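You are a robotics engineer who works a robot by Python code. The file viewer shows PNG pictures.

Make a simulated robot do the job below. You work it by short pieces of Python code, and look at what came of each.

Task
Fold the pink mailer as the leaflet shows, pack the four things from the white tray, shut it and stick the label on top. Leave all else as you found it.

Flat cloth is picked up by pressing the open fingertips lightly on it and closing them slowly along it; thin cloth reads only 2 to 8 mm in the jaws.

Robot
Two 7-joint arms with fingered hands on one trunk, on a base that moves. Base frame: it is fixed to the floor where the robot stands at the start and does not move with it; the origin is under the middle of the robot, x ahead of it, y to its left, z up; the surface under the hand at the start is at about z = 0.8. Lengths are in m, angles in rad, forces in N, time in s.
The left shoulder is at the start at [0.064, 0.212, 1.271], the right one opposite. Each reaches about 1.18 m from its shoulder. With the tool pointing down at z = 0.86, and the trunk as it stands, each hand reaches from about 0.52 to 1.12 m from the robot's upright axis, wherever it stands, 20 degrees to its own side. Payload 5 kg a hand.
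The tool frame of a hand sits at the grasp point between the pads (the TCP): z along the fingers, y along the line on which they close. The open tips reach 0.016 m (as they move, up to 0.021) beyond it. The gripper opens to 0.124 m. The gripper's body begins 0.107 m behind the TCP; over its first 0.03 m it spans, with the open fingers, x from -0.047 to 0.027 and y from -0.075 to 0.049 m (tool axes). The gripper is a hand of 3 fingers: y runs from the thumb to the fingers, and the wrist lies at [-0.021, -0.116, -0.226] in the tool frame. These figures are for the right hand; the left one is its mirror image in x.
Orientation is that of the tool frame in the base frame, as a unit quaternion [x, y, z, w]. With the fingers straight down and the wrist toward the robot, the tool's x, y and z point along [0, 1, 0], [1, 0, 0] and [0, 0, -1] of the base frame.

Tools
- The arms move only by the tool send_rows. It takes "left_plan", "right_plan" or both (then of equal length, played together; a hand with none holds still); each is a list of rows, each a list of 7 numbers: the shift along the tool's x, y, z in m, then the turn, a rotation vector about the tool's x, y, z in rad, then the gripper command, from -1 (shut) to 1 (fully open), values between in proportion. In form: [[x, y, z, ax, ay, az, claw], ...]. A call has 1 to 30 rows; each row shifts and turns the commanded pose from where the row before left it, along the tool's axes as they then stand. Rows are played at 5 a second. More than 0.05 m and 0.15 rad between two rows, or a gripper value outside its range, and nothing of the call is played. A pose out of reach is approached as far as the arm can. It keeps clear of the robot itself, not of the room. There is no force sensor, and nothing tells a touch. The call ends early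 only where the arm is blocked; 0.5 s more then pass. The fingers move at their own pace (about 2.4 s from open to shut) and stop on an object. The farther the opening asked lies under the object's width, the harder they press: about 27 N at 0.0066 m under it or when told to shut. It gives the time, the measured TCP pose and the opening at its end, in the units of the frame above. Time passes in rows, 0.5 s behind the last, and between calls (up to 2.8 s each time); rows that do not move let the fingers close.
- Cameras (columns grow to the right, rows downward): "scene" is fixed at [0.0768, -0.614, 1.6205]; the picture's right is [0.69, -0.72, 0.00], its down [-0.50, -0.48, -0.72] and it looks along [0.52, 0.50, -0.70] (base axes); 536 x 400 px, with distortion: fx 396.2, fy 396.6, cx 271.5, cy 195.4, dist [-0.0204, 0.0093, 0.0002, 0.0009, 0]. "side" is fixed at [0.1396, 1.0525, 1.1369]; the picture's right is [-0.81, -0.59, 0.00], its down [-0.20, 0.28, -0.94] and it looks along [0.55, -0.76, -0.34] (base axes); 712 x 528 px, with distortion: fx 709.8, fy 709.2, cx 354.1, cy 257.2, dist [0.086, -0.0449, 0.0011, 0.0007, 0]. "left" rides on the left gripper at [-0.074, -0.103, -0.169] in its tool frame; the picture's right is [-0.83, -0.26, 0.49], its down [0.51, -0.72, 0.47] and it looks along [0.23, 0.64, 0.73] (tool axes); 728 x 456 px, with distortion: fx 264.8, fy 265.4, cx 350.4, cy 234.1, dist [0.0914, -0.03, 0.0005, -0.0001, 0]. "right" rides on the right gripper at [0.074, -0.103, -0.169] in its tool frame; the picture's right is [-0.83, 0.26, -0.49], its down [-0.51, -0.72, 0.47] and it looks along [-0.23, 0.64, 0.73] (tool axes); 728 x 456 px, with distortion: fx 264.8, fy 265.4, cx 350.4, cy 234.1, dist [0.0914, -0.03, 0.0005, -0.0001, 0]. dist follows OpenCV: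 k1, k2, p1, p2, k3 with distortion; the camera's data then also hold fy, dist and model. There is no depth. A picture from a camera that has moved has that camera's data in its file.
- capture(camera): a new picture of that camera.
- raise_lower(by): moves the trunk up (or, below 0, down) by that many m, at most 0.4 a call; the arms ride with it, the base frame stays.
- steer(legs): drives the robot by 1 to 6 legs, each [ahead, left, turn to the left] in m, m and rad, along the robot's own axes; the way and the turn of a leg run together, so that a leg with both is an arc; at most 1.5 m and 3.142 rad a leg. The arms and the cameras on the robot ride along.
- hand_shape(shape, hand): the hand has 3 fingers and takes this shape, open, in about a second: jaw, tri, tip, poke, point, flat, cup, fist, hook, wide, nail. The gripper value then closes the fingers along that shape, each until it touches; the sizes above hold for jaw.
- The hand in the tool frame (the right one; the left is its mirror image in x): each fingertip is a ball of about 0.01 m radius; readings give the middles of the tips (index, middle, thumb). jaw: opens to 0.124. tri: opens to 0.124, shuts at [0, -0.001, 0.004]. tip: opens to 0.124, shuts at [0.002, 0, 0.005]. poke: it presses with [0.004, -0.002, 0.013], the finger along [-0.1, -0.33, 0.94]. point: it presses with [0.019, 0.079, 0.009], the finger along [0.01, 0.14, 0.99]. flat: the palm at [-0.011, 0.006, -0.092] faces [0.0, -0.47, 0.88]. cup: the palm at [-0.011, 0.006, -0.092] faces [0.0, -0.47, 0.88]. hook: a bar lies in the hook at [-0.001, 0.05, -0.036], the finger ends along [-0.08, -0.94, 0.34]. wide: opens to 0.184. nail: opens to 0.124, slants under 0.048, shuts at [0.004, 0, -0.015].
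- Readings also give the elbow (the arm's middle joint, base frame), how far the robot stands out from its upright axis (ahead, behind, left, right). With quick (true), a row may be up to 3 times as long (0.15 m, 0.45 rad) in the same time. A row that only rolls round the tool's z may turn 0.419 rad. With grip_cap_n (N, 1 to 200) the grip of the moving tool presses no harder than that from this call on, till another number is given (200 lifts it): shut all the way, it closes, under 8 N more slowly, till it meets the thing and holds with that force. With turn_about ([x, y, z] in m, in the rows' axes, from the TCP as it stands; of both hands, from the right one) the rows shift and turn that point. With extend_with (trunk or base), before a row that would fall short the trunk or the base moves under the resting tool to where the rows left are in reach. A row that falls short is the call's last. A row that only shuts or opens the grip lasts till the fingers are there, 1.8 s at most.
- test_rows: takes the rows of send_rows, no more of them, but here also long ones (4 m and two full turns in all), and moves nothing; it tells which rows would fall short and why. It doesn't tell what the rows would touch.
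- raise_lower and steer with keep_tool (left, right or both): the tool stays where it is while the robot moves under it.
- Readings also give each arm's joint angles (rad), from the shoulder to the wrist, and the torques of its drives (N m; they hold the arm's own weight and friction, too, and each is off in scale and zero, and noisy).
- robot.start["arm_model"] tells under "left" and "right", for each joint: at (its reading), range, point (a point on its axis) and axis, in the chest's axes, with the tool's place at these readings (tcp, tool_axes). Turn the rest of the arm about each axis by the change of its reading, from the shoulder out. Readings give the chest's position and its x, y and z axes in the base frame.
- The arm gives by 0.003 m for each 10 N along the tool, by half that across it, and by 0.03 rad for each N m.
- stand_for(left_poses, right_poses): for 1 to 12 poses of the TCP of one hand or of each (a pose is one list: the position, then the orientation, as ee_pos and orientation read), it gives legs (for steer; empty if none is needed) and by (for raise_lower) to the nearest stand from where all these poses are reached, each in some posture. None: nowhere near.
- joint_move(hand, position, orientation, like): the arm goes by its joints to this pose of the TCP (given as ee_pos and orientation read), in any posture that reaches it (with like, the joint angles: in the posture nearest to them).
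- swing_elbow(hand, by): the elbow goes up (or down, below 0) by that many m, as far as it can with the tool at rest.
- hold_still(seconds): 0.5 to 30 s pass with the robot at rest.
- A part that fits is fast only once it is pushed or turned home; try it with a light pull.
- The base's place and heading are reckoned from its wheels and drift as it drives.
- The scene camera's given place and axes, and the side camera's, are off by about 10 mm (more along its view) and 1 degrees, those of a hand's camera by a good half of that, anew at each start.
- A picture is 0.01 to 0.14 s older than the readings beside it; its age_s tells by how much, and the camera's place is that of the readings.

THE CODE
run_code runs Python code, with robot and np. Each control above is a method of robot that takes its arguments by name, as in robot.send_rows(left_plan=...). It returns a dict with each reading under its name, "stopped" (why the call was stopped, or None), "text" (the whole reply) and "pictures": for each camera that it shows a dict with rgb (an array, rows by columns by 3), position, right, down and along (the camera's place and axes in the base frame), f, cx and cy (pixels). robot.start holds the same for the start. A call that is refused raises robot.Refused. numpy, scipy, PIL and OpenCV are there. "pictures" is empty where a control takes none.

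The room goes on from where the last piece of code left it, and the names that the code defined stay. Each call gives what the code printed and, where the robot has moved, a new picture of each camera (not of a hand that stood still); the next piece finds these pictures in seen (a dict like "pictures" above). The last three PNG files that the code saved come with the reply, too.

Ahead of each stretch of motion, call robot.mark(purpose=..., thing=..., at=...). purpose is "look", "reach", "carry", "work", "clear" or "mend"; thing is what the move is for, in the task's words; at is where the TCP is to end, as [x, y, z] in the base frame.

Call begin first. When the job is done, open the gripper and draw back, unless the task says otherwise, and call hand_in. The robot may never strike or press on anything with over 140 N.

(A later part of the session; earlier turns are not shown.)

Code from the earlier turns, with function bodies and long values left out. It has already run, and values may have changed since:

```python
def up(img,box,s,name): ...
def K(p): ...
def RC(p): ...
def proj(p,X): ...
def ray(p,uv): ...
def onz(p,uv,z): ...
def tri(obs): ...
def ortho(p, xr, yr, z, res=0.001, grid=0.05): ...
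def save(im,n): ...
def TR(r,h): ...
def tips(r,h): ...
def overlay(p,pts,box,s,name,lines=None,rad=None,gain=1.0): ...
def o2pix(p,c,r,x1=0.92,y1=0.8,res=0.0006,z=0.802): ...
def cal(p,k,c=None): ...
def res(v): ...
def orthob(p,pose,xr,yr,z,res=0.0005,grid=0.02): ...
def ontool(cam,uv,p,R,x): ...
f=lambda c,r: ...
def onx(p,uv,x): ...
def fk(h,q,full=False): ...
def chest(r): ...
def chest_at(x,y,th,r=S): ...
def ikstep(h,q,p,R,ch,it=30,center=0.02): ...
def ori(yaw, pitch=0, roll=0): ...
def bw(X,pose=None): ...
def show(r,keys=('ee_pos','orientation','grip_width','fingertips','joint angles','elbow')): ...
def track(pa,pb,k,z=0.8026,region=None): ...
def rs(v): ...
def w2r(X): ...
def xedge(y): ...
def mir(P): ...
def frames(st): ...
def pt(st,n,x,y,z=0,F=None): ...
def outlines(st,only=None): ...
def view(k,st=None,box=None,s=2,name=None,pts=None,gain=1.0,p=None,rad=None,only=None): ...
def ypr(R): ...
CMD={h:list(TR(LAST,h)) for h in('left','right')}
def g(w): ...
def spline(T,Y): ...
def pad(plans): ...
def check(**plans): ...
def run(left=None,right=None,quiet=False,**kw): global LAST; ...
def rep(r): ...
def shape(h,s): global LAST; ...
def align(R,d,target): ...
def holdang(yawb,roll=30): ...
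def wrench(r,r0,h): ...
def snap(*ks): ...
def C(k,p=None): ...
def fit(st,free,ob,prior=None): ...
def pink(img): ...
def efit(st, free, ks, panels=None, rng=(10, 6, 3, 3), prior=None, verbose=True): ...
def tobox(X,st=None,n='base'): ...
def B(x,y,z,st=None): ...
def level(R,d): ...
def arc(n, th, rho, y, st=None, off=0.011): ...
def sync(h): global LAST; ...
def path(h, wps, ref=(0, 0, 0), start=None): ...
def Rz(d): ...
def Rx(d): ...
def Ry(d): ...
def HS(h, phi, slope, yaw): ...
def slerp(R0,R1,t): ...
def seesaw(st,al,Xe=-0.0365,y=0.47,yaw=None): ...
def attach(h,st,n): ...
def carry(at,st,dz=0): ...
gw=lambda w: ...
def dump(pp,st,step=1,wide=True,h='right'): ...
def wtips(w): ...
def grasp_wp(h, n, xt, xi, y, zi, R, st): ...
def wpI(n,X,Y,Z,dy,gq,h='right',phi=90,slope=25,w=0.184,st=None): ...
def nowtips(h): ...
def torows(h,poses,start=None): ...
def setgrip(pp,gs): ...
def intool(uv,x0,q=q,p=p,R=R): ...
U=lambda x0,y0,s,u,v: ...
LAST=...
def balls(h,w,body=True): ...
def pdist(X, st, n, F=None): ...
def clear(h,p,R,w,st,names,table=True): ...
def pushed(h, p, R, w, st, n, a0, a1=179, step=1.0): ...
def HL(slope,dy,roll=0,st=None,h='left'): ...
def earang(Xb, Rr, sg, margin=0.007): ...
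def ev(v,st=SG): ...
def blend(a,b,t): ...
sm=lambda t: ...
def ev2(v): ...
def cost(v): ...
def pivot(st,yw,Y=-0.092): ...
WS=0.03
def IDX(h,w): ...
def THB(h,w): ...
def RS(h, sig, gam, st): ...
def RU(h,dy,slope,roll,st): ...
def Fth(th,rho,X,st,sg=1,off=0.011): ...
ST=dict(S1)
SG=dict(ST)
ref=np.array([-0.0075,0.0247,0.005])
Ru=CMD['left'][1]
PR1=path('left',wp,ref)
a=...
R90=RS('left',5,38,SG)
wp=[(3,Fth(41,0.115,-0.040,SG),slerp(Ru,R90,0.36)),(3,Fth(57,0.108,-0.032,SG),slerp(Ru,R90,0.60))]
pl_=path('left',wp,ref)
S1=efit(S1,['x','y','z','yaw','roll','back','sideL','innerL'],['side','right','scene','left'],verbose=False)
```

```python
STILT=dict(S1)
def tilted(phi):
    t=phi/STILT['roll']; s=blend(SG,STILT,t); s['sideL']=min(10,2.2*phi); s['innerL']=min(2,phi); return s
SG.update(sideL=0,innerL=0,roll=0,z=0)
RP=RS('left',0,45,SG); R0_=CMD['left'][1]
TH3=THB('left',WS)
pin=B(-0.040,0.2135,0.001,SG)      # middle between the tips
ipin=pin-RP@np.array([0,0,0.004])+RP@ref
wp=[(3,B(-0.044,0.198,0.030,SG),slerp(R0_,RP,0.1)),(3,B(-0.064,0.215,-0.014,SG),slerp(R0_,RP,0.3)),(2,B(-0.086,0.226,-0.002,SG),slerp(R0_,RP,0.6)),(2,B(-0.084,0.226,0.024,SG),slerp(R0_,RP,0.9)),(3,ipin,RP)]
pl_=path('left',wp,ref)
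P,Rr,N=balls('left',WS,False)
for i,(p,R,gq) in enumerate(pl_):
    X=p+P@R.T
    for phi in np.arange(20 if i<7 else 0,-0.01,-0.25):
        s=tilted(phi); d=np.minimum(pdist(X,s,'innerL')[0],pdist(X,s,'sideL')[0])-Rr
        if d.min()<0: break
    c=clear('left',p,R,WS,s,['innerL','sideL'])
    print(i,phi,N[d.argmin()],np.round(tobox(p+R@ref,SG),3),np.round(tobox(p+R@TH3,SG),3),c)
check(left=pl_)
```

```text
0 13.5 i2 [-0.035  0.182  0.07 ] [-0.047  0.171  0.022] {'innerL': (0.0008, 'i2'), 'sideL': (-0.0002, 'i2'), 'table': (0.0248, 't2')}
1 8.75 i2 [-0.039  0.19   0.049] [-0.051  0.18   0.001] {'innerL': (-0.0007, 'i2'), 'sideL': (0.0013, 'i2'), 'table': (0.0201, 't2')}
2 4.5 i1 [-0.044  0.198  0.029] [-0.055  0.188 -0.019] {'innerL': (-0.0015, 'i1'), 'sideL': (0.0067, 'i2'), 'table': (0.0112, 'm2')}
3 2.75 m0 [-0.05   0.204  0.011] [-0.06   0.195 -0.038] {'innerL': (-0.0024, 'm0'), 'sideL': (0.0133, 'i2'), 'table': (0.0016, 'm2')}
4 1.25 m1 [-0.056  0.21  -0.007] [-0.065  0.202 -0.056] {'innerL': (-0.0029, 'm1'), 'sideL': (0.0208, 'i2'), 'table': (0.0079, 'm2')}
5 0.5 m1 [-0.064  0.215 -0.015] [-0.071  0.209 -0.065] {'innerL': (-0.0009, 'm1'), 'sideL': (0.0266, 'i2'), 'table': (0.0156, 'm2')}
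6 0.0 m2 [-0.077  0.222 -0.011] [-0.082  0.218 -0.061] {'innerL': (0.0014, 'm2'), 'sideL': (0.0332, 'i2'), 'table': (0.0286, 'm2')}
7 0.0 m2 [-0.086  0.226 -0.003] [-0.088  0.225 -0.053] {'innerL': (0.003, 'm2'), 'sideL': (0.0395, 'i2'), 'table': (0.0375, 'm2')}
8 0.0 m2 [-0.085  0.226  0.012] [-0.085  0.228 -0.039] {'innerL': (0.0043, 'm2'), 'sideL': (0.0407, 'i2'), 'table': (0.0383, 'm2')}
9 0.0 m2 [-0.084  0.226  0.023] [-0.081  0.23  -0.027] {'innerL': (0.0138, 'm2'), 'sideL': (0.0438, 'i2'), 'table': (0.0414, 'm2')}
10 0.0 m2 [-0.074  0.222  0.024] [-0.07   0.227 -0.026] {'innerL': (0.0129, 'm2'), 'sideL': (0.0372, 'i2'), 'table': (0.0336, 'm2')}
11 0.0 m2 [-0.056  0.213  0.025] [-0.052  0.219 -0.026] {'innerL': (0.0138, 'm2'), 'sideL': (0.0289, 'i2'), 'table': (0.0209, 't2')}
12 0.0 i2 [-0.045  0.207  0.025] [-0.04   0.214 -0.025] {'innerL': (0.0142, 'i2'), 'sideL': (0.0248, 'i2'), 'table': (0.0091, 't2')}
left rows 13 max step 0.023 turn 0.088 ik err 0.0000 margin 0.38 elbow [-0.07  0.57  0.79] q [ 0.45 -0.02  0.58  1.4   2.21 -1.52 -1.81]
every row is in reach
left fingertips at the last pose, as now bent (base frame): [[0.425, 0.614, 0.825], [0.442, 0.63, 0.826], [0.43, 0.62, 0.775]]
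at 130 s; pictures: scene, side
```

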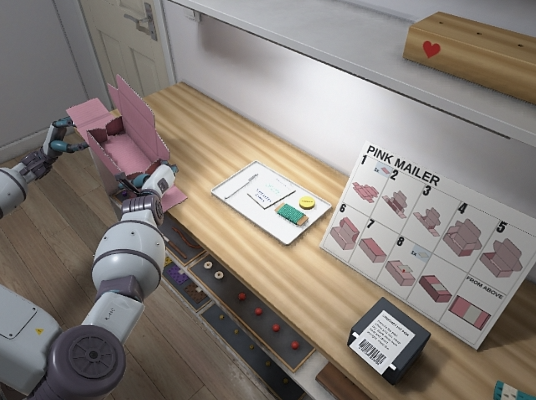

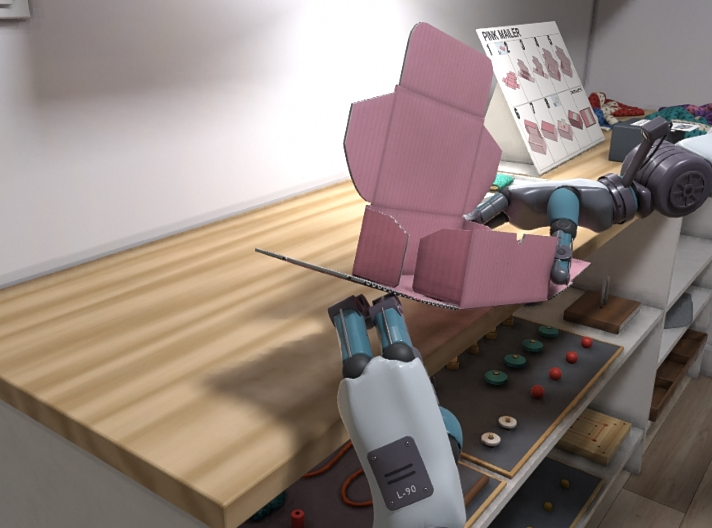

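```python
wp=[(3,B(-0.047,0.198,0.030,SG),slerp(R0_,RP,0.1)),(3,B(-0.070,0.215,-0.016,SG),slerp(R0_,RP,0.3)),(2,B(-0.094,0.226,-0.004,SG),slerp(R0_,RP,0.65)),(3,B(-0.086,0.224,0.025,SG),RP)]
pl_=path('left',wp,ref)
robot.mark(purpose='mend',thing='pink mailer: left side panel',at=[float(v) for v in pl_[-1][0]])
r=run(left=pl_)
snap()
S1=dict(SG)
S1=efit(S1,['x','y','z','yaw','roll','back','sideL','innerL'],['side','right','scene','left'],verbose=False); print({k:round(float(v),4) for k,v in S1.items()})
print(np.round(tobox(nowtips('right'),S1),3),np.round(tobox(nowtips('left'),S1),3))
view('right',S1,box=(60,150,460,456),s=3,name='v_r.png'); view('side',S1,box=(200,150,620,480),s=3,name='v_s.png');
```

```text
t 132.5 chest [-0.1336, 0.3469, 1.2792]
left wide pos [0.3869 0.6405 0.7997] ypr [-46.7  89.9   0. ] dev mm [ 0.8  0.6 -1.1] deg [0.08 0.03 0.08] w 0.029
   tips [[-0.0089, 0.0243, 0.0052], [0.0155, 0.0251, 0.0052], [0.001, -0.0257, 0.0035]] world [[0.384, 0.6306, 0.824], [0.4018, 0.6473, 0.8248], [0.39, 0.6387, 0.774]]
   q [0.346, 0.045, 0.527, 1.449, 2.323, -1.496, -1.84] tau [14.4, 14.72, 2.13, 15.16, 1.67, -0.18, 0.09] elbow [-0.1219, 0.5997, 0.7939]
right wide pos [0.4663 0.3003 0.8347] ypr [-1.   0.5 65. ] dev mm [-0.5  0.3 -1.1] deg [ 0.04 -0.21 -0.43] w 0.1162
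   tips [[0.0079, 0.064, 0.0064], [-0.0155, 0.0706, 0.0049], [0.0, -0.0695, 0.0026]] world [[0.5305, 0.3078, 0.8394], [0.5369, 0.2964, 0.8188], [0.3969, 0.3045, 0.8333]]
   q [0.915, 0.915, -1.031, 1.918, 0.757, -0.188, 1.426] tau [24.08, 11.79, 10.13, 10.61, -0.04, 2.32, -0.53] elbow [0.0469, -0.2244, 1.0027]
{'x': 0.4565, 'y': 0.4049, 'yaw': -7.9929, 'front': 92.5, 'back': 84.6116, 'ebR': 82.0476, 'lid': 0.0209, 'efR': 86.3527, 'efL': 100.0, 'ebL': 88.0, 'tilt': 0.0, 'z': -0.0068, 'roll': -3.8554, 'sideL': -7.9242, 'innerL': 38.609}
[[ 0.087 -0.088  0.04 ]
 [ 0.095 -0.098  0.018]
 [-0.045 -0.111  0.032]] [[-0.103  0.211  0.044]
 [-0.088  0.231  0.047]
 [-0.098  0.222 -0.005]]
at 132 s; pictures: scene, left, side, v_r.png, v_s.png
```

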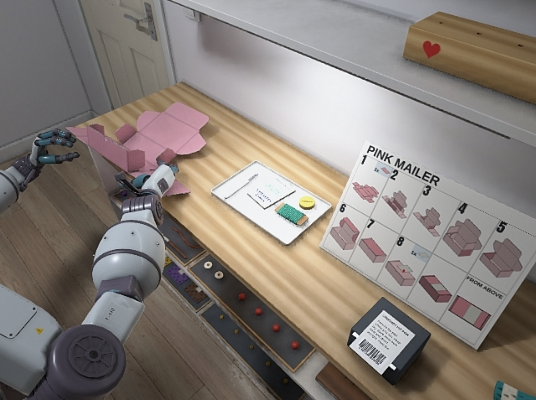

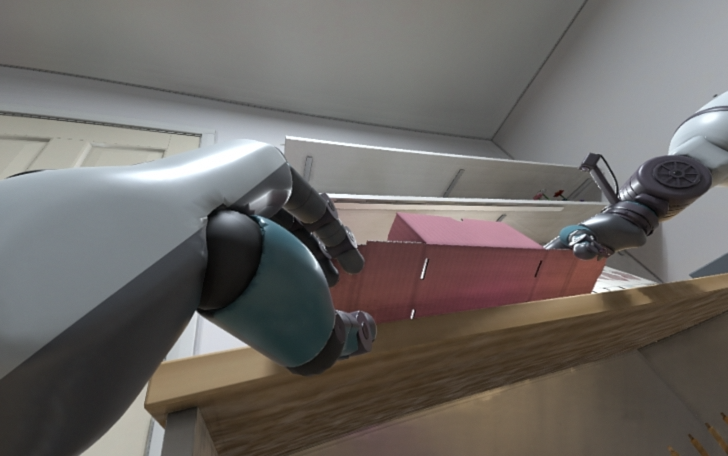

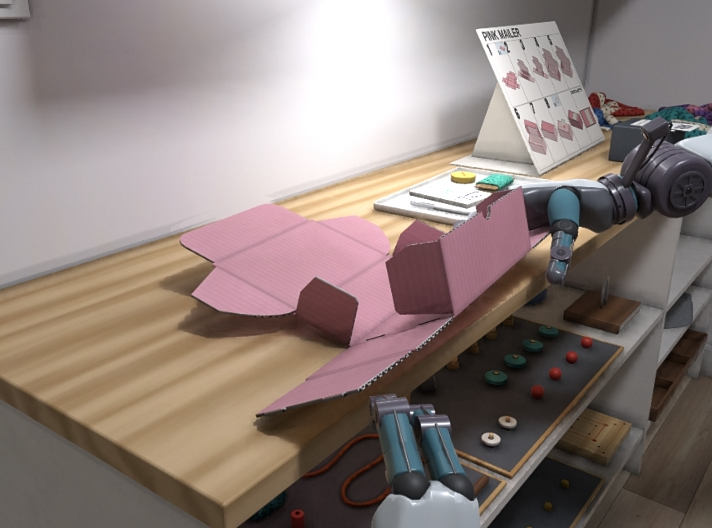

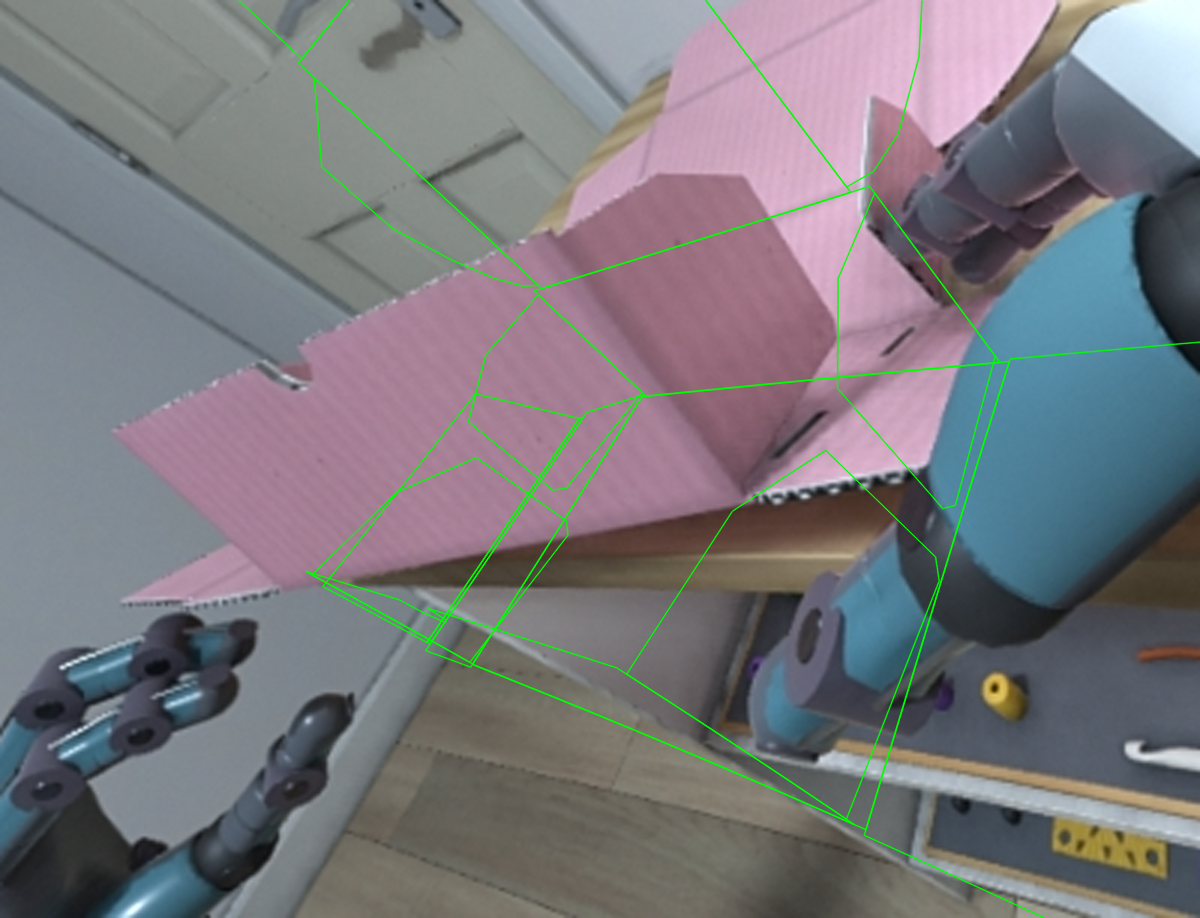

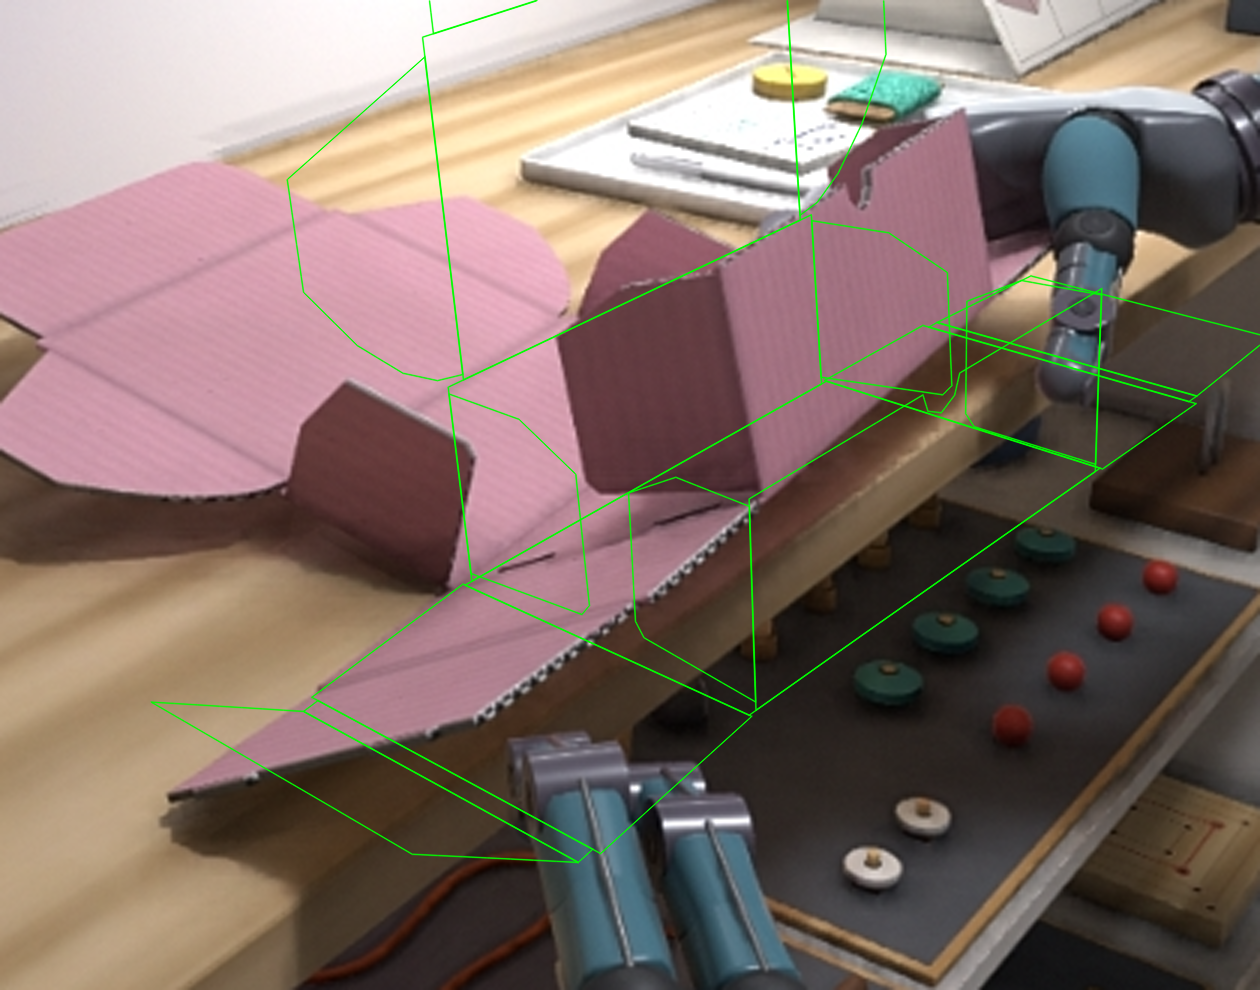

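```python
ob=[('side','front',-0.135,0.1045,U(200,150,3,722,266)),('side','front',-0.135,-0.1045,U(200,150,3,961,109)),('side','base',-0.0615,0.1045,U(200,150,3,761,494)),
    ('side','innerL',0.0557,0.2587,U(200,150,3,170,797)),('side','innerL',-0.0557,0.2587,U(200,150,3,478,718)),('side','ebL',0.1165,0.162,U(200,150,3,347,381)),('side','back',0.135,0.1045,U(200,150,3,288,490)),
    ('right','front',-0.135,-0.1045,U(60,150,3,552,232)),('right','front',-0.135,0.1045,U(60,150,3,115,431)),('right','base',-0.0615,-0.1045,U(60,150,3,746,496)),('right','innerL',-0.0557,0.2587,U(60,150,3,122,601)),
    ('right','efR',-0.1165,-0.162,U(60,150,3,743,176)),('right','ebR',0.1165,-0.162,U(60,150,3,872,96)),('side','efL',-0.1165,0.162,U(200,150,3,556,337))]
S1=dict(SG); S1.update(tilt=-25,z=0.025,back=45,front=74,efL=88,x=0.48,y=0.43)
S1=fit(S1,['x','y','z','yaw','tilt','back','front','efL','efR','ebL','ebR','sideL'],ob)
S2=efit(S1,['x','y','z','yaw','tilt','roll','back','lid','sideL','innerL','sideR'],['side','right','scene','left'],rng=(6,3,3),verbose=False); print({k:round(float(v),4) for k,v in S2.items()})
print(np.round(tobox(nowtips('right'),S2),3),np.round(tobox(nowtips('left'),S2),3))
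view('right',S2,s=2,name='v_r.png'); view('side',S2,box=(160,150,620,480),s=3,name='v_s.png'); view('left',S2,box=(250,150,700,420),s=3,name='v_l.png');
```

```text
{'x': 0.4699, 'y': 0.4215, 'z': 0.0299, 'yaw': 4.6358, 'tilt': -29.3144, 'back': 44.704, 'front': 74.5266, 'efL': 83.9752, 'efR': 85.5936, 'ebL': 81.6868, 'ebR': 82.1423, 'sideL': 2.0218} res [-0.2, 0.1, 1.0, -0.1, 1.4, 2.2, 0.2, -0.4, -0.5, 0.3, 0.6, 1.1, -0.8, 0.1, -2.0, -1.2, 0.4, -0.6, 0.5, 0.0, 0.4, 0.2, -0.2, -0.5, -0.2, -0.5, 0.6, 0.9]
{'x': 0.47, 'y': 0.4213, 'yaw': 4.882, 'front': 74.5266, 'back': 44.1223, 'ebR': 82.1423, 'lid': -0.9182, 'efR': 85.5936, 'efL': 83.9752, 'ebL': 81.6868, 'tilt': -29.3567, 'z': 0.0301, 'roll': 0.1664, 'sideL': 1.4775, 'innerL': 1.0983, 'sideR': -0.0408}
[[ 0.04  -0.118  0.033]
 [ 0.055 -0.13   0.017]
 [-0.073 -0.111 -0.038]] [[-0.056  0.216 -0.04 ]
 [-0.04   0.232 -0.029]
 [-0.026  0.223 -0.08 ]]
at 132 s; pictures: scene, side, v_r.png, v_s.png, v_l.png
```

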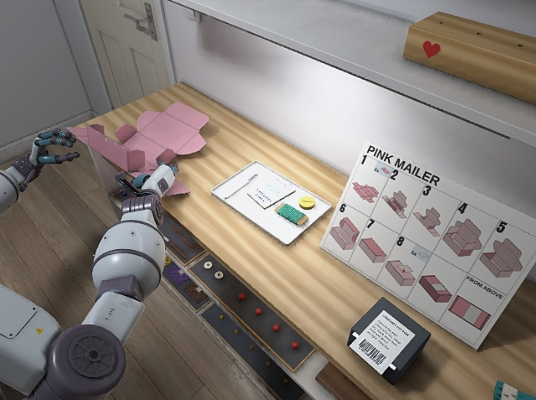

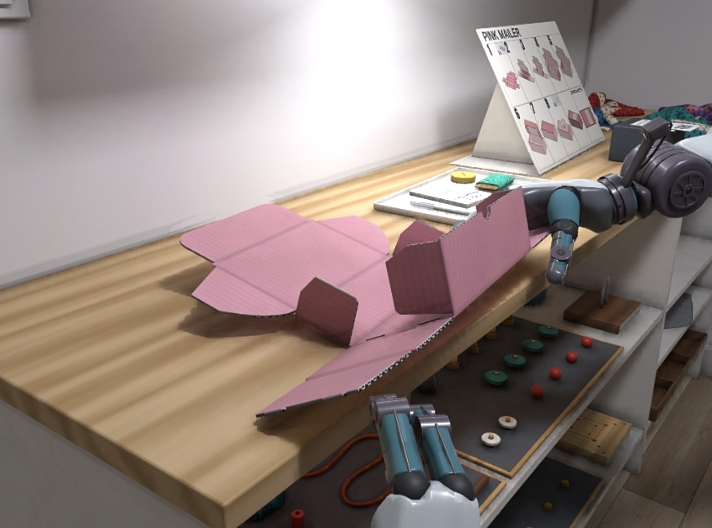

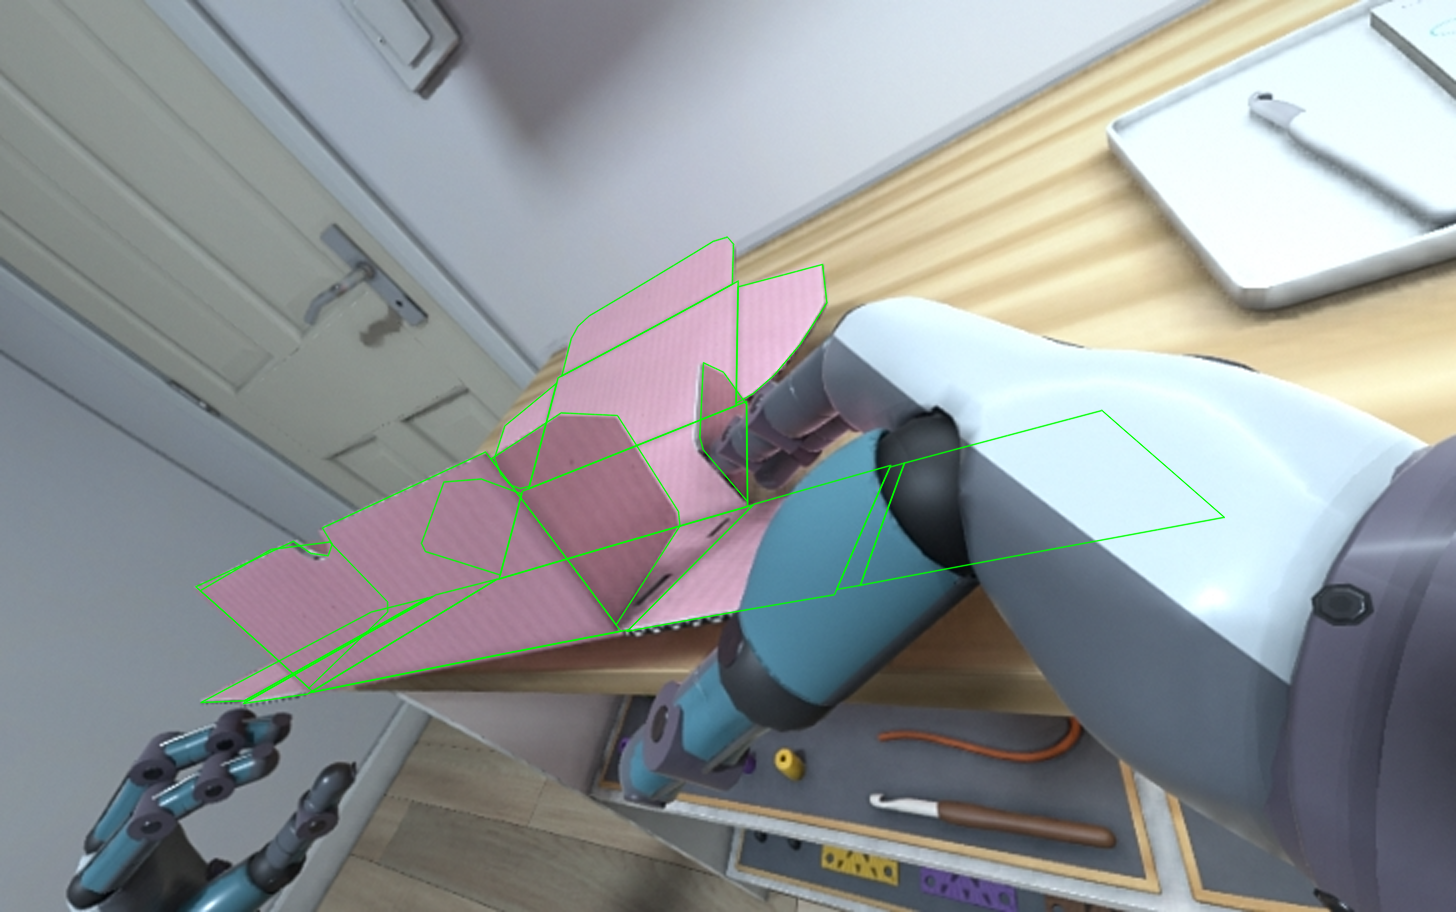

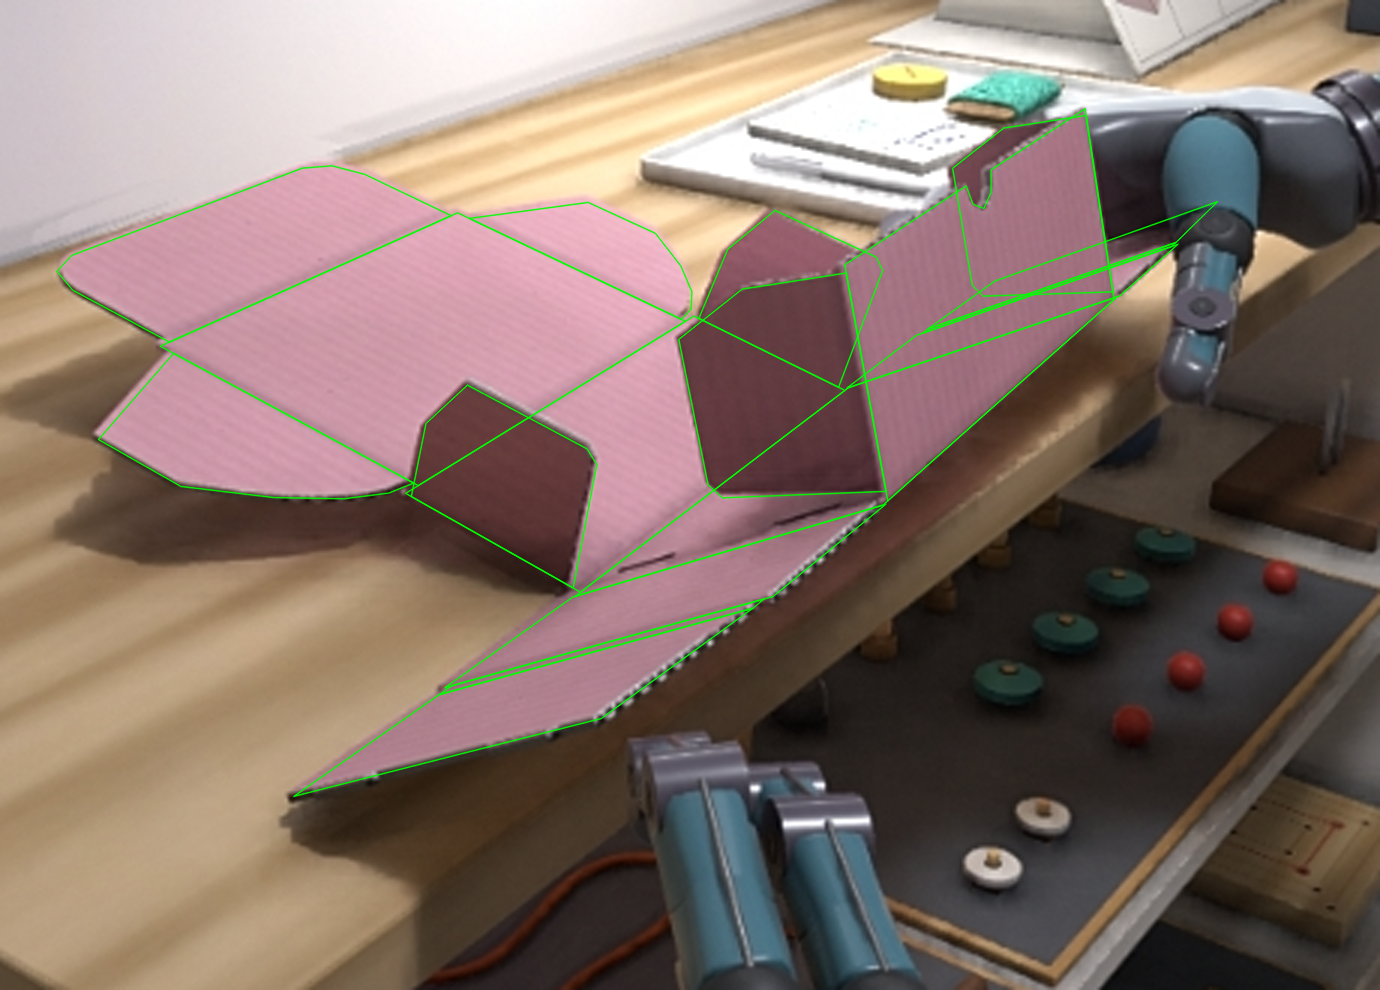

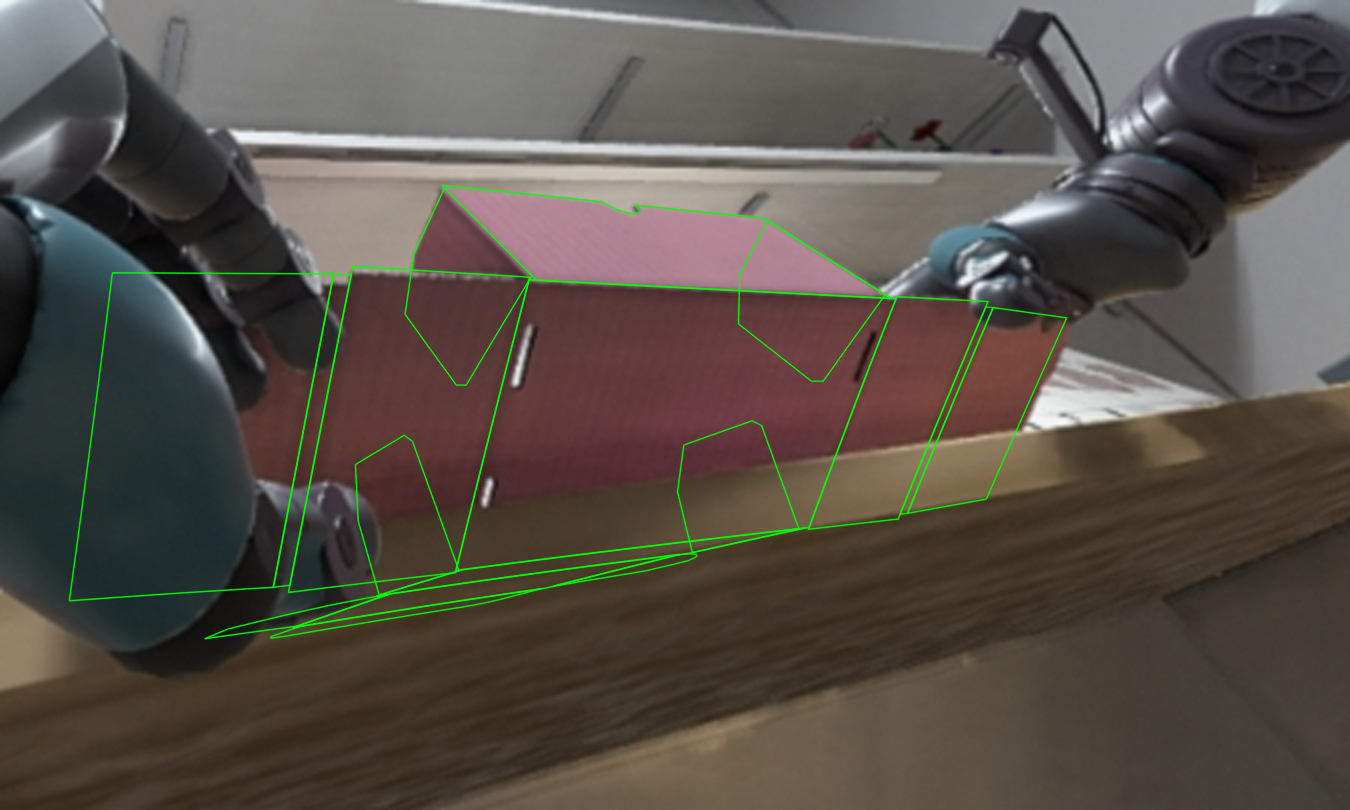

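```python
ST=dict(S2)
Z0=dict(ST); Z0['yaw']=0
def pinchpose(h,st,X,d,gam,dz=0):
    sg=1 if h=='left' else -1; n='innerL' if h=='left' else 'innerR'
    Rn,tn=frames(st)[n]; R=Rn@RS(h,0,gam,{'yaw':0})
    return pt(st,n,X,sg*(0.1875+d),dz)-R@np.array([0,0,0.004]),R
pP,RP=pinchpose('left',ST,-0.034,0.045,45); R0_=CMD['left'][1]
p1,_=pinchpose('left',ST,-0.088,0.046,45,-0.040); p2,_=pinchpose('left',ST,-0.086,0.048,45,-0.004)
pl_=path('left',[(2,p1,slerp(R0_,RP,0.35)),(3,p2,slerp(R0_,RP,0.9)),(3,pP,RP)])
for i,(p,R,gq) in enumerate(pl_):
    print(i,np.round(tobox(p+R@ref,ST),3),np.round(tobox(p+R@TH3,ST),3),clear('left',p,R,WS,ST,['innerL','sideL','efL']))
check(left=pl_)
p,R=TR(LAST,'right'); print(clear('right',p,R,0.12,ST,['sideR','innerR','spineR','ebR','efR','back','dustR','front']))
```

```text
0 [-0.08   0.223 -0.028] [-0.055  0.229 -0.071] {'innerL': (0.0139, 'm2'), 'sideL': (0.0434, 'i2'), 'efL': (0.1122, 'i2'), 'table': (0.0691, 'm2')}
1 [-0.101  0.229 -0.013] [-0.08   0.236 -0.059] {'innerL': (0.0192, 'm2'), 'sideL': (0.0524, 'i2'), 'efL': (0.1197, 'i2'), 'table': (0.0892, 't2')}
2 [-0.103  0.229  0.001] [-0.087  0.237 -0.046] {'innerL': (0.0185, 'm2'), 'sideL': (0.0519, 'i2'), 'efL': (0.1192, 'i2'), 'table': (0.0928, 't2')}
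3 [-0.099  0.229  0.016] [-0.089  0.237 -0.033] {'innerL': (0.0185, 'm2'), 'sideL': (0.051, 'i2'), 'efL': (0.1169, 'i2'), 'table': (0.0933, 't2')}
4 [-0.092  0.229  0.025] [-0.085  0.237 -0.025] {'innerL': (0.0177, 'm2'), 'sideL': (0.0492, 'i2'), 'efL': (0.1143, 'i2'), 'table': (0.0892, 't2')}
5 [-0.075  0.228  0.027] [-0.07   0.236 -0.022] {'innerL': (0.0134, 'm2'), 'sideL': (0.0432, 'i2'), 'efL': (0.1111, 'i2'), 'table': (0.0741, 't2')}
6 [-0.053  0.226  0.028] [-0.048  0.235 -0.022] {'innerL': (0.0138, 'i2'), 'sideL': (0.0406, 'i2'), 'efL': (0.1074, 'i2'), 'table': (0.0525, 't2')}
7 [-0.039  0.225  0.028] [-0.034  0.234 -0.021] {'innerL': (0.014, 'i2'), 'sideL': (0.0399, 'i2'), 'efL': (0.1051, 'i2'), 'table': (0.0388, 't2')}
left rows 8 max step 0.029 turn 0.111 ik err 0.0000 margin 0.43 elbow [-0.17  0.63  0.8 ] q [ 0.23  0.12  0.47  1.84  1.94 -0.97 -1.22]
every row is in reach
left fingertips at the last pose, as now bent (base frame): [[0.431, 0.643, 0.875], [0.446, 0.662, 0.868], [0.411, 0.651, 0.829]]
{'sideR': (-0.0063, 't0'), 'innerR': (-0.0069, 'palm'), 'spineR': (-0.0036, 't0'), 'ebR': (-0.0007, 'i2'), 'efR': (0.0296, 't2'), 'back': (0.0197, 'm2'), 'dustR': (0.0646, 'm2'), 'front': (0.0274, 't2'), 'table': (0.008, 'm2')}
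at 132 s; pictures: scene, side
```

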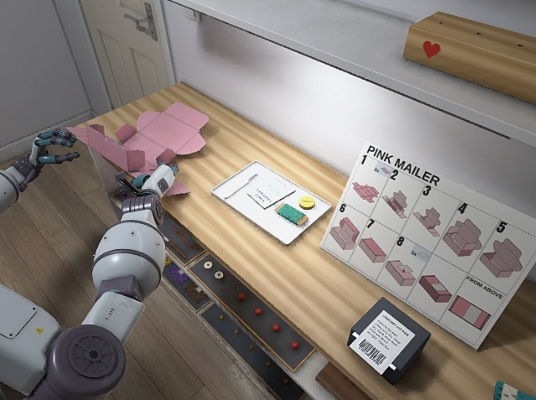

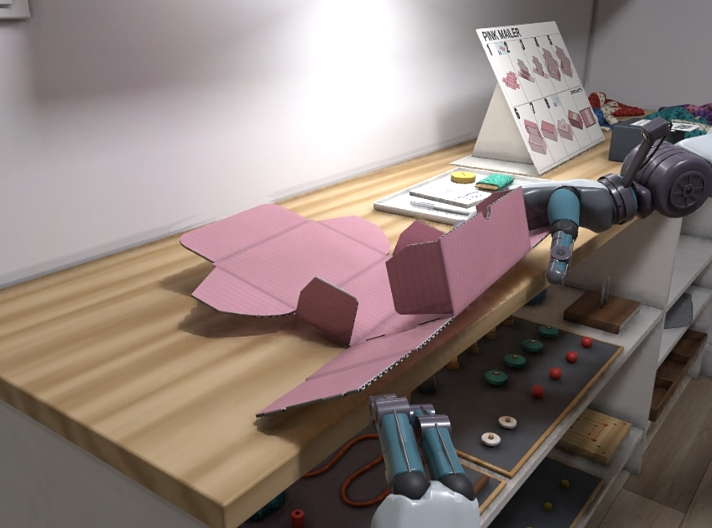

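```python
pl2=list(pl_)+[(pP,RP,-1.0)]*5
robot.mark(purpose='mend',thing='pink mailer: left side panel',at=[float(v) for v in pP])
r=run(left=pl2)
snap()
S2=efit(ST,['x','y','z','yaw','tilt','roll','back','lid','sideL','innerL','sideR'],['side','right','scene','left'],rng=(6,3,3),verbose=False); print({k:round(float(v),4) for k,v in S2.items()})
print(np.round(tobox(nowtips('right'),S2),3),np.round(tobox(nowtips('left'),S2,'innerL'),4))
view('side',S2,box=(160,150,620,480),s=3,name='v_s.png'); view('left',S2,box=(250,150,700,420),s=3,name='v_l.png');
```

```text
t 136.6 chest [-0.1335, 0.3469, 1.2787]
left wide pos [0.4202 0.6528 0.8532] ypr [-37.   66.9 -18.3] dev mm [-0.2 -0.3 -0.4] deg [ 0.01 -0.3   0.07] w 0.0
   tips [[-0.0067, 0.0075, 0.0037], [0.0164, 0.0067, 0.006], [0.0003, -0.0094, 0.0038]] world [[0.4225, 0.6453, 0.8605], [0.4368, 0.6613, 0.8517], [0.4183, 0.6506, 0.8435]]
   q [0.166, 0.271, 0.344, 1.84, 2.133, -0.81, -1.328] tau [10.43, 19.09, 6.56, 15.53, 1.68, 0.12, 0.06] elbow [-0.197, 0.7002, 0.8199]
right wide pos [0.4663 0.3003 0.8348] ypr [-0.9  0.6 64.9] dev mm [-0.5  0.3 -1. ] deg [-0.14 -0.25 -0.37] w 0.1162
   tips [[0.0079, 0.064, 0.0064], [-0.0155, 0.0706, 0.0049], [0.0, -0.0695, 0.0026]] world [[0.5305, 0.3079, 0.8395], [0.5369, 0.2964, 0.819], [0.3969, 0.3044, 0.8334]]
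   q [0.916, 0.915, -1.03, 1.92, 0.757, -0.192, 1.426] tau [23.34, 11.71, 9.13, 9.39, -0.02, 2.22, -0.5] elbow [0.0469, -0.2244, 1.0027]
{'x': 0.4697, 'y': 0.4216, 'yaw': 4.564, 'front': 74.5266, 'back': 44.1754, 'ebR': 82.1423, 'lid': -0.3636, 'efR': 85.5936, 'efL': 83.9752, 'ebL': 81.6868, 'tilt': -30.7285, 'z': 0.0325, 'roll': 0.0127, 'sideL': 1.1428, 'innerL': -1.0702, 'sideR': -0.4315}
[[ 0.042 -0.118  0.032]
 [ 0.057 -0.131  0.016]
 [-0.07  -0.111 -0.042]] [[-0.0377  0.2274  0.0076]
 [-0.02    0.2422  0.0076]
 [-0.0321  0.2336 -0.0089]]
at 137 s; pictures: scene, left, side, v_s.png, v_l.png
```

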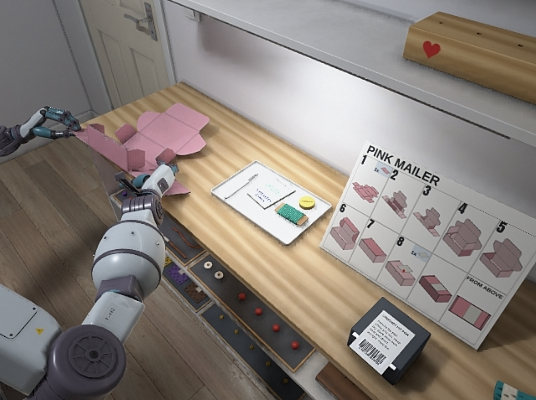

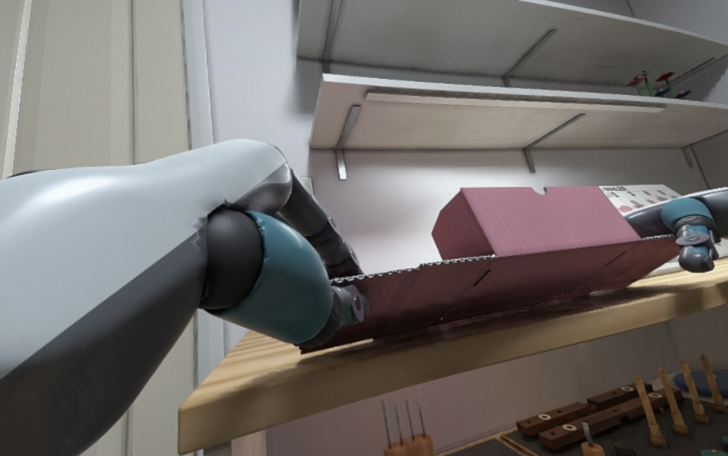

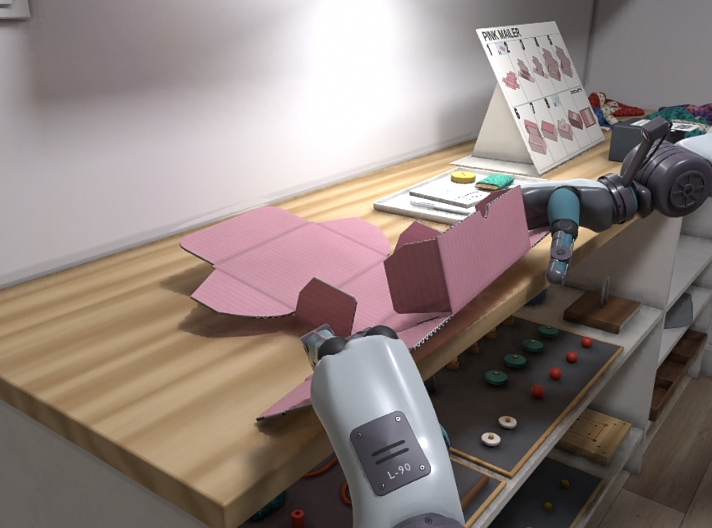

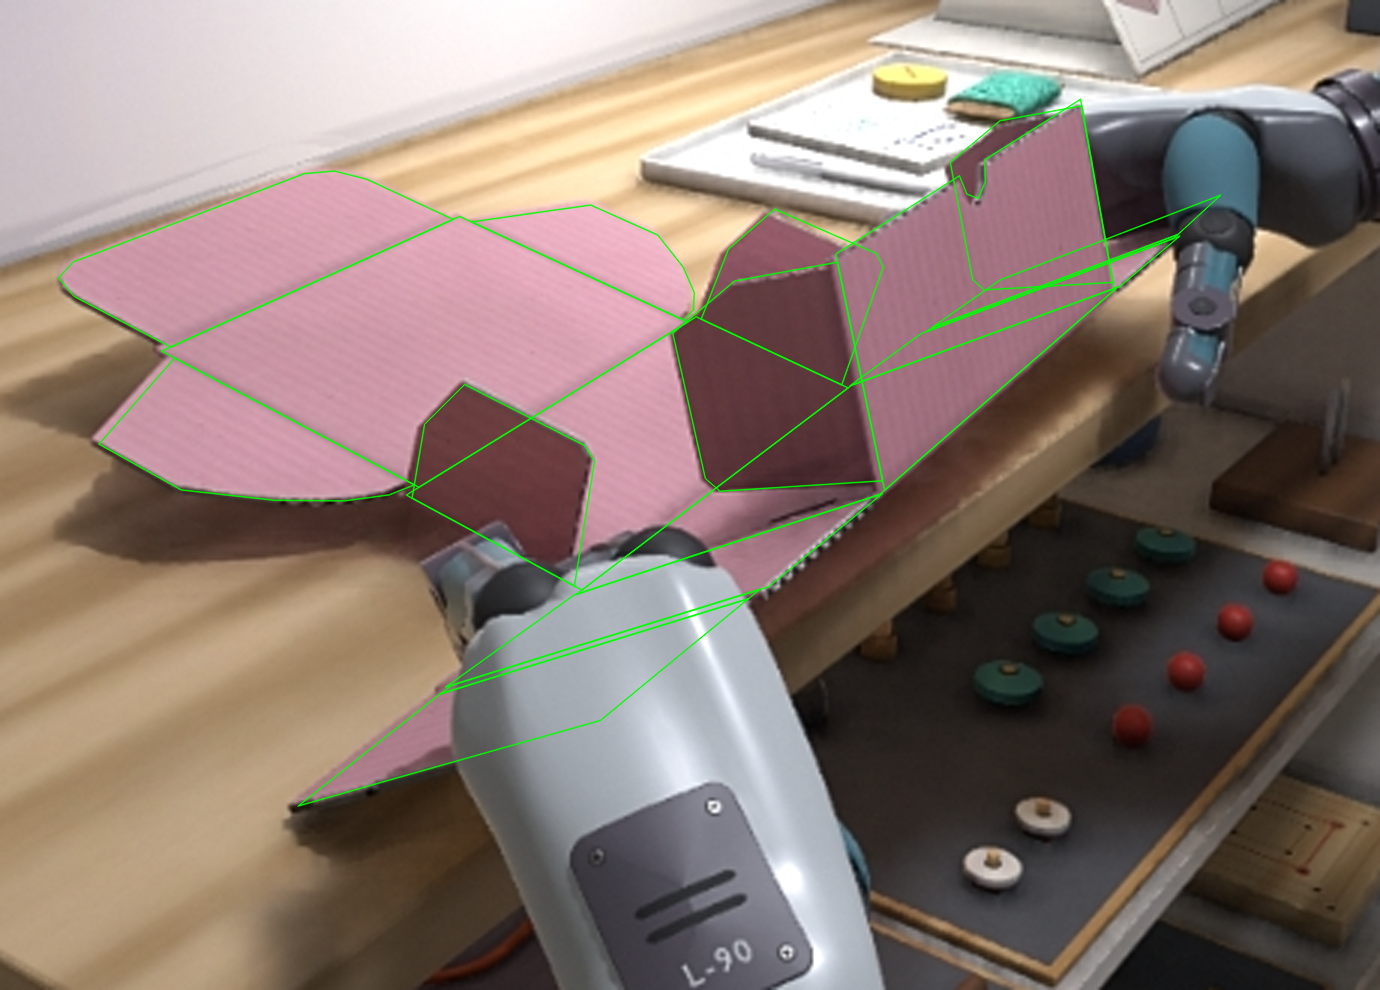

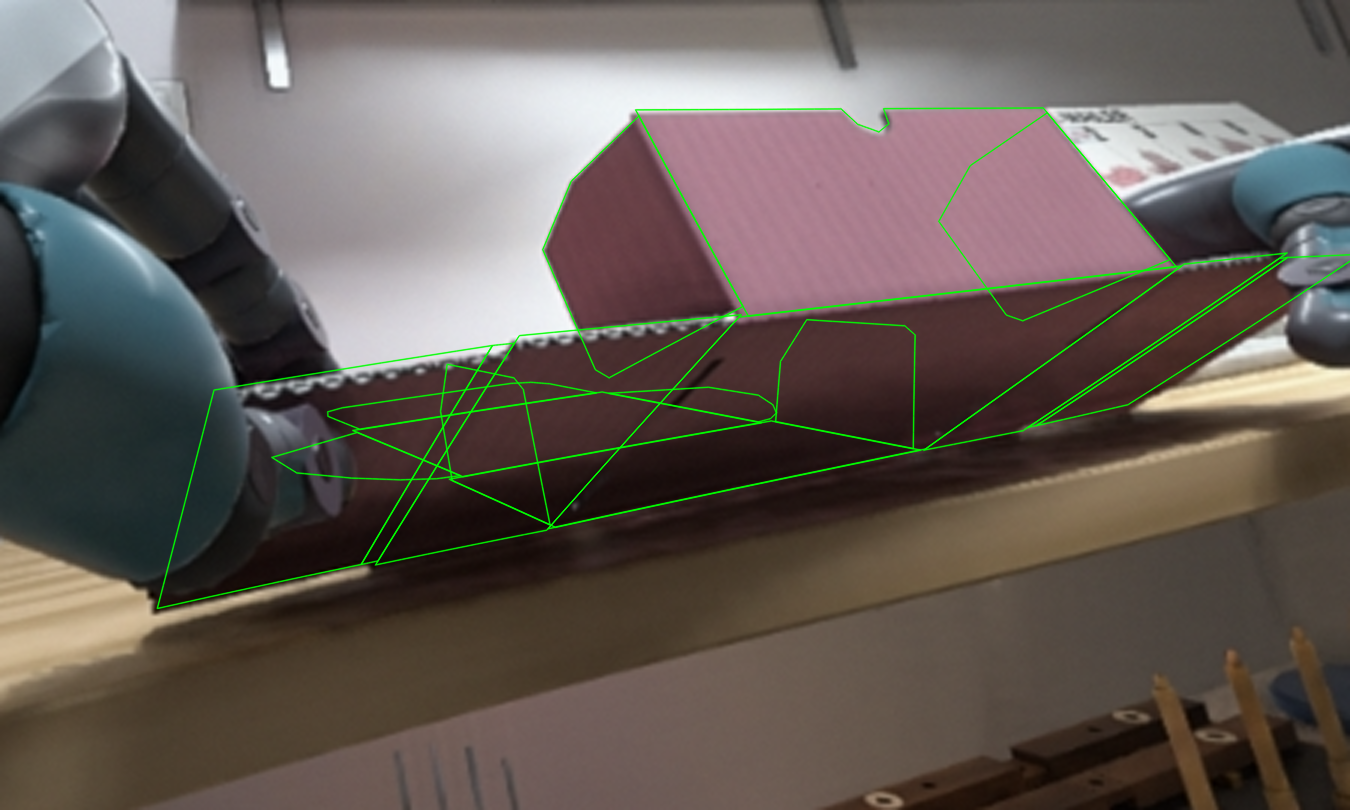

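```python
ST=dict(S2); ST.update(z=0.0615*np.sin(np.radians(30.3)),tilt=-30.3,roll=0,sideL=1,innerL=0)
pm,Rm=TR(LAST,'left')
AT=attach('left',ST,'innerL')
def onback(xb,yb,yaw,tilt,st):
    s=dict(st); c=0.0615*np.cos(np.radians(tilt)); s.update(yaw=yaw,tilt=tilt,z=-0.0615*np.sin(np.radians(tilt)),x=xb-c*np.cos(np.radians(yaw)),y=yb-c*np.sin(np.radians(yaw))); return s
b0=pt(ST,'base',0.0615,0); b1=np.array([0.469+0.0615,0.417]); N=9
sts=[onback(*(b0[:2]+(b1-b0[:2])*sm((i+1)/N)),ST['yaw']+(2-ST['yaw'])*sm((i+1)/N),-30.3*(1-sm((i+1)/N)),ST) for i in range(N)]
pl_=[carry(AT,s)+(-1.0,) for s in sts]
SFL=sts[-1]; SFL['back']=46
WR=0.14; IR=wtips(WR)[0]
def HR(slope,dy,st): return HS('right',90,slope,st['yaw']+dy)
pr=path('right',[(3,B(0.078,-0.148,0.048,SFL),HR(24,0,SFL)),(6,B(0.130,-0.132,0.042,SFL),HR(18,14,SFL))],IR); pr=setgrip(pr,[gw(WR)])
for i,((p,R,_),s,(p2,R2_,_)) in enumerate(zip(pr,sts,pl_)):
    c=clear('right',p,R,WR,s,['sideR','innerR','ebR','efR','back','dustR','front']); k=sorted(c,key=lambda k:c[k][0])[:3]
    print(i,[(a,c[a]) for a in k],clear('left',p2,R2_,0,s,[]))
check(left=pl_,right=pr)
```

```text
0 [('sideR', (-0.003, 't0')), ('innerR', (-0.0025, 'palm')), ('table', (0.013, 'm2'))] {'table': (0.0415, 't2')}
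1 [('innerR', (-0.001, 't0')), ('sideR', (0.0002, 't1')), ('table', (0.0149, 'm2'))] {'table': (0.0383, 't2')}
2 [('sideR', (0.0008, 't1')), ('innerR', (0.0014, 't1')), ('table', (0.0158, 'm2'))] {'table': (0.0337, 't2')}
3 [('sideR', (0.0004, 't1')), ('innerR', (0.0031, 't1')), ('table', (0.0153, 'm2'))] {'table': (0.0282, 't2')}
4 [('sideR', (0.0026, 't2')), ('innerR', (0.009, 't2')), ('table', (0.0141, 'm2'))] {'table': (0.0227, 't2')}
5 [('sideR', (0.0113, 't2')), ('table', (0.0125, 'm2')), ('innerR', (0.017, 't2'))] {'table': (0.0182, 't2')}
6 [('table', (0.0109, 'm2')), ('dustR', (0.0111, 'i2')), ('sideR', (0.0188, 't2'))] {'table': (0.0136, 'm2')}
7 [('dustR', (0.0085, 'i2')), ('table', (0.0095, 'm2')), ('sideR', (0.0226, 't2'))] {'table': (0.0098, 'm2')}
8 [('table', (0.0088, 'm2')), ('dustR', (0.0126, 'i2')), ('sideR', (0.0234, 't2'))] {'table': (0.0083, 'm2')}
left rows 9 max step 0.008 turn 0.088 ik err 0.0000 margin 0.42 elbow [-0.09  0.59  0.79] q [ 0.41  0.02  0.57  1.43  2.25 -1.48 -1.87]
right rows 9 max step 0.016 turn 0.056 ik err 0.0000 margin 0.51 elbow [ 0.21 -0.2   1.16] q [ 1.73  0.83 -2.05  1.51  0.6   0.55  1.99]
every row is in reach
left fingertips at the last pose, as now bent (base frame): [[0.423, 0.641, 0.812], [0.439, 0.656, 0.812], [0.428, 0.647, 0.795]]
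right fingertips at the last pose, as now bent (base frame): [[0.588, 0.289, 0.84], [0.596, 0.282, 0.817], [0.46, 0.247, 0.833]]
at 137 s; pictures: scene, side
```

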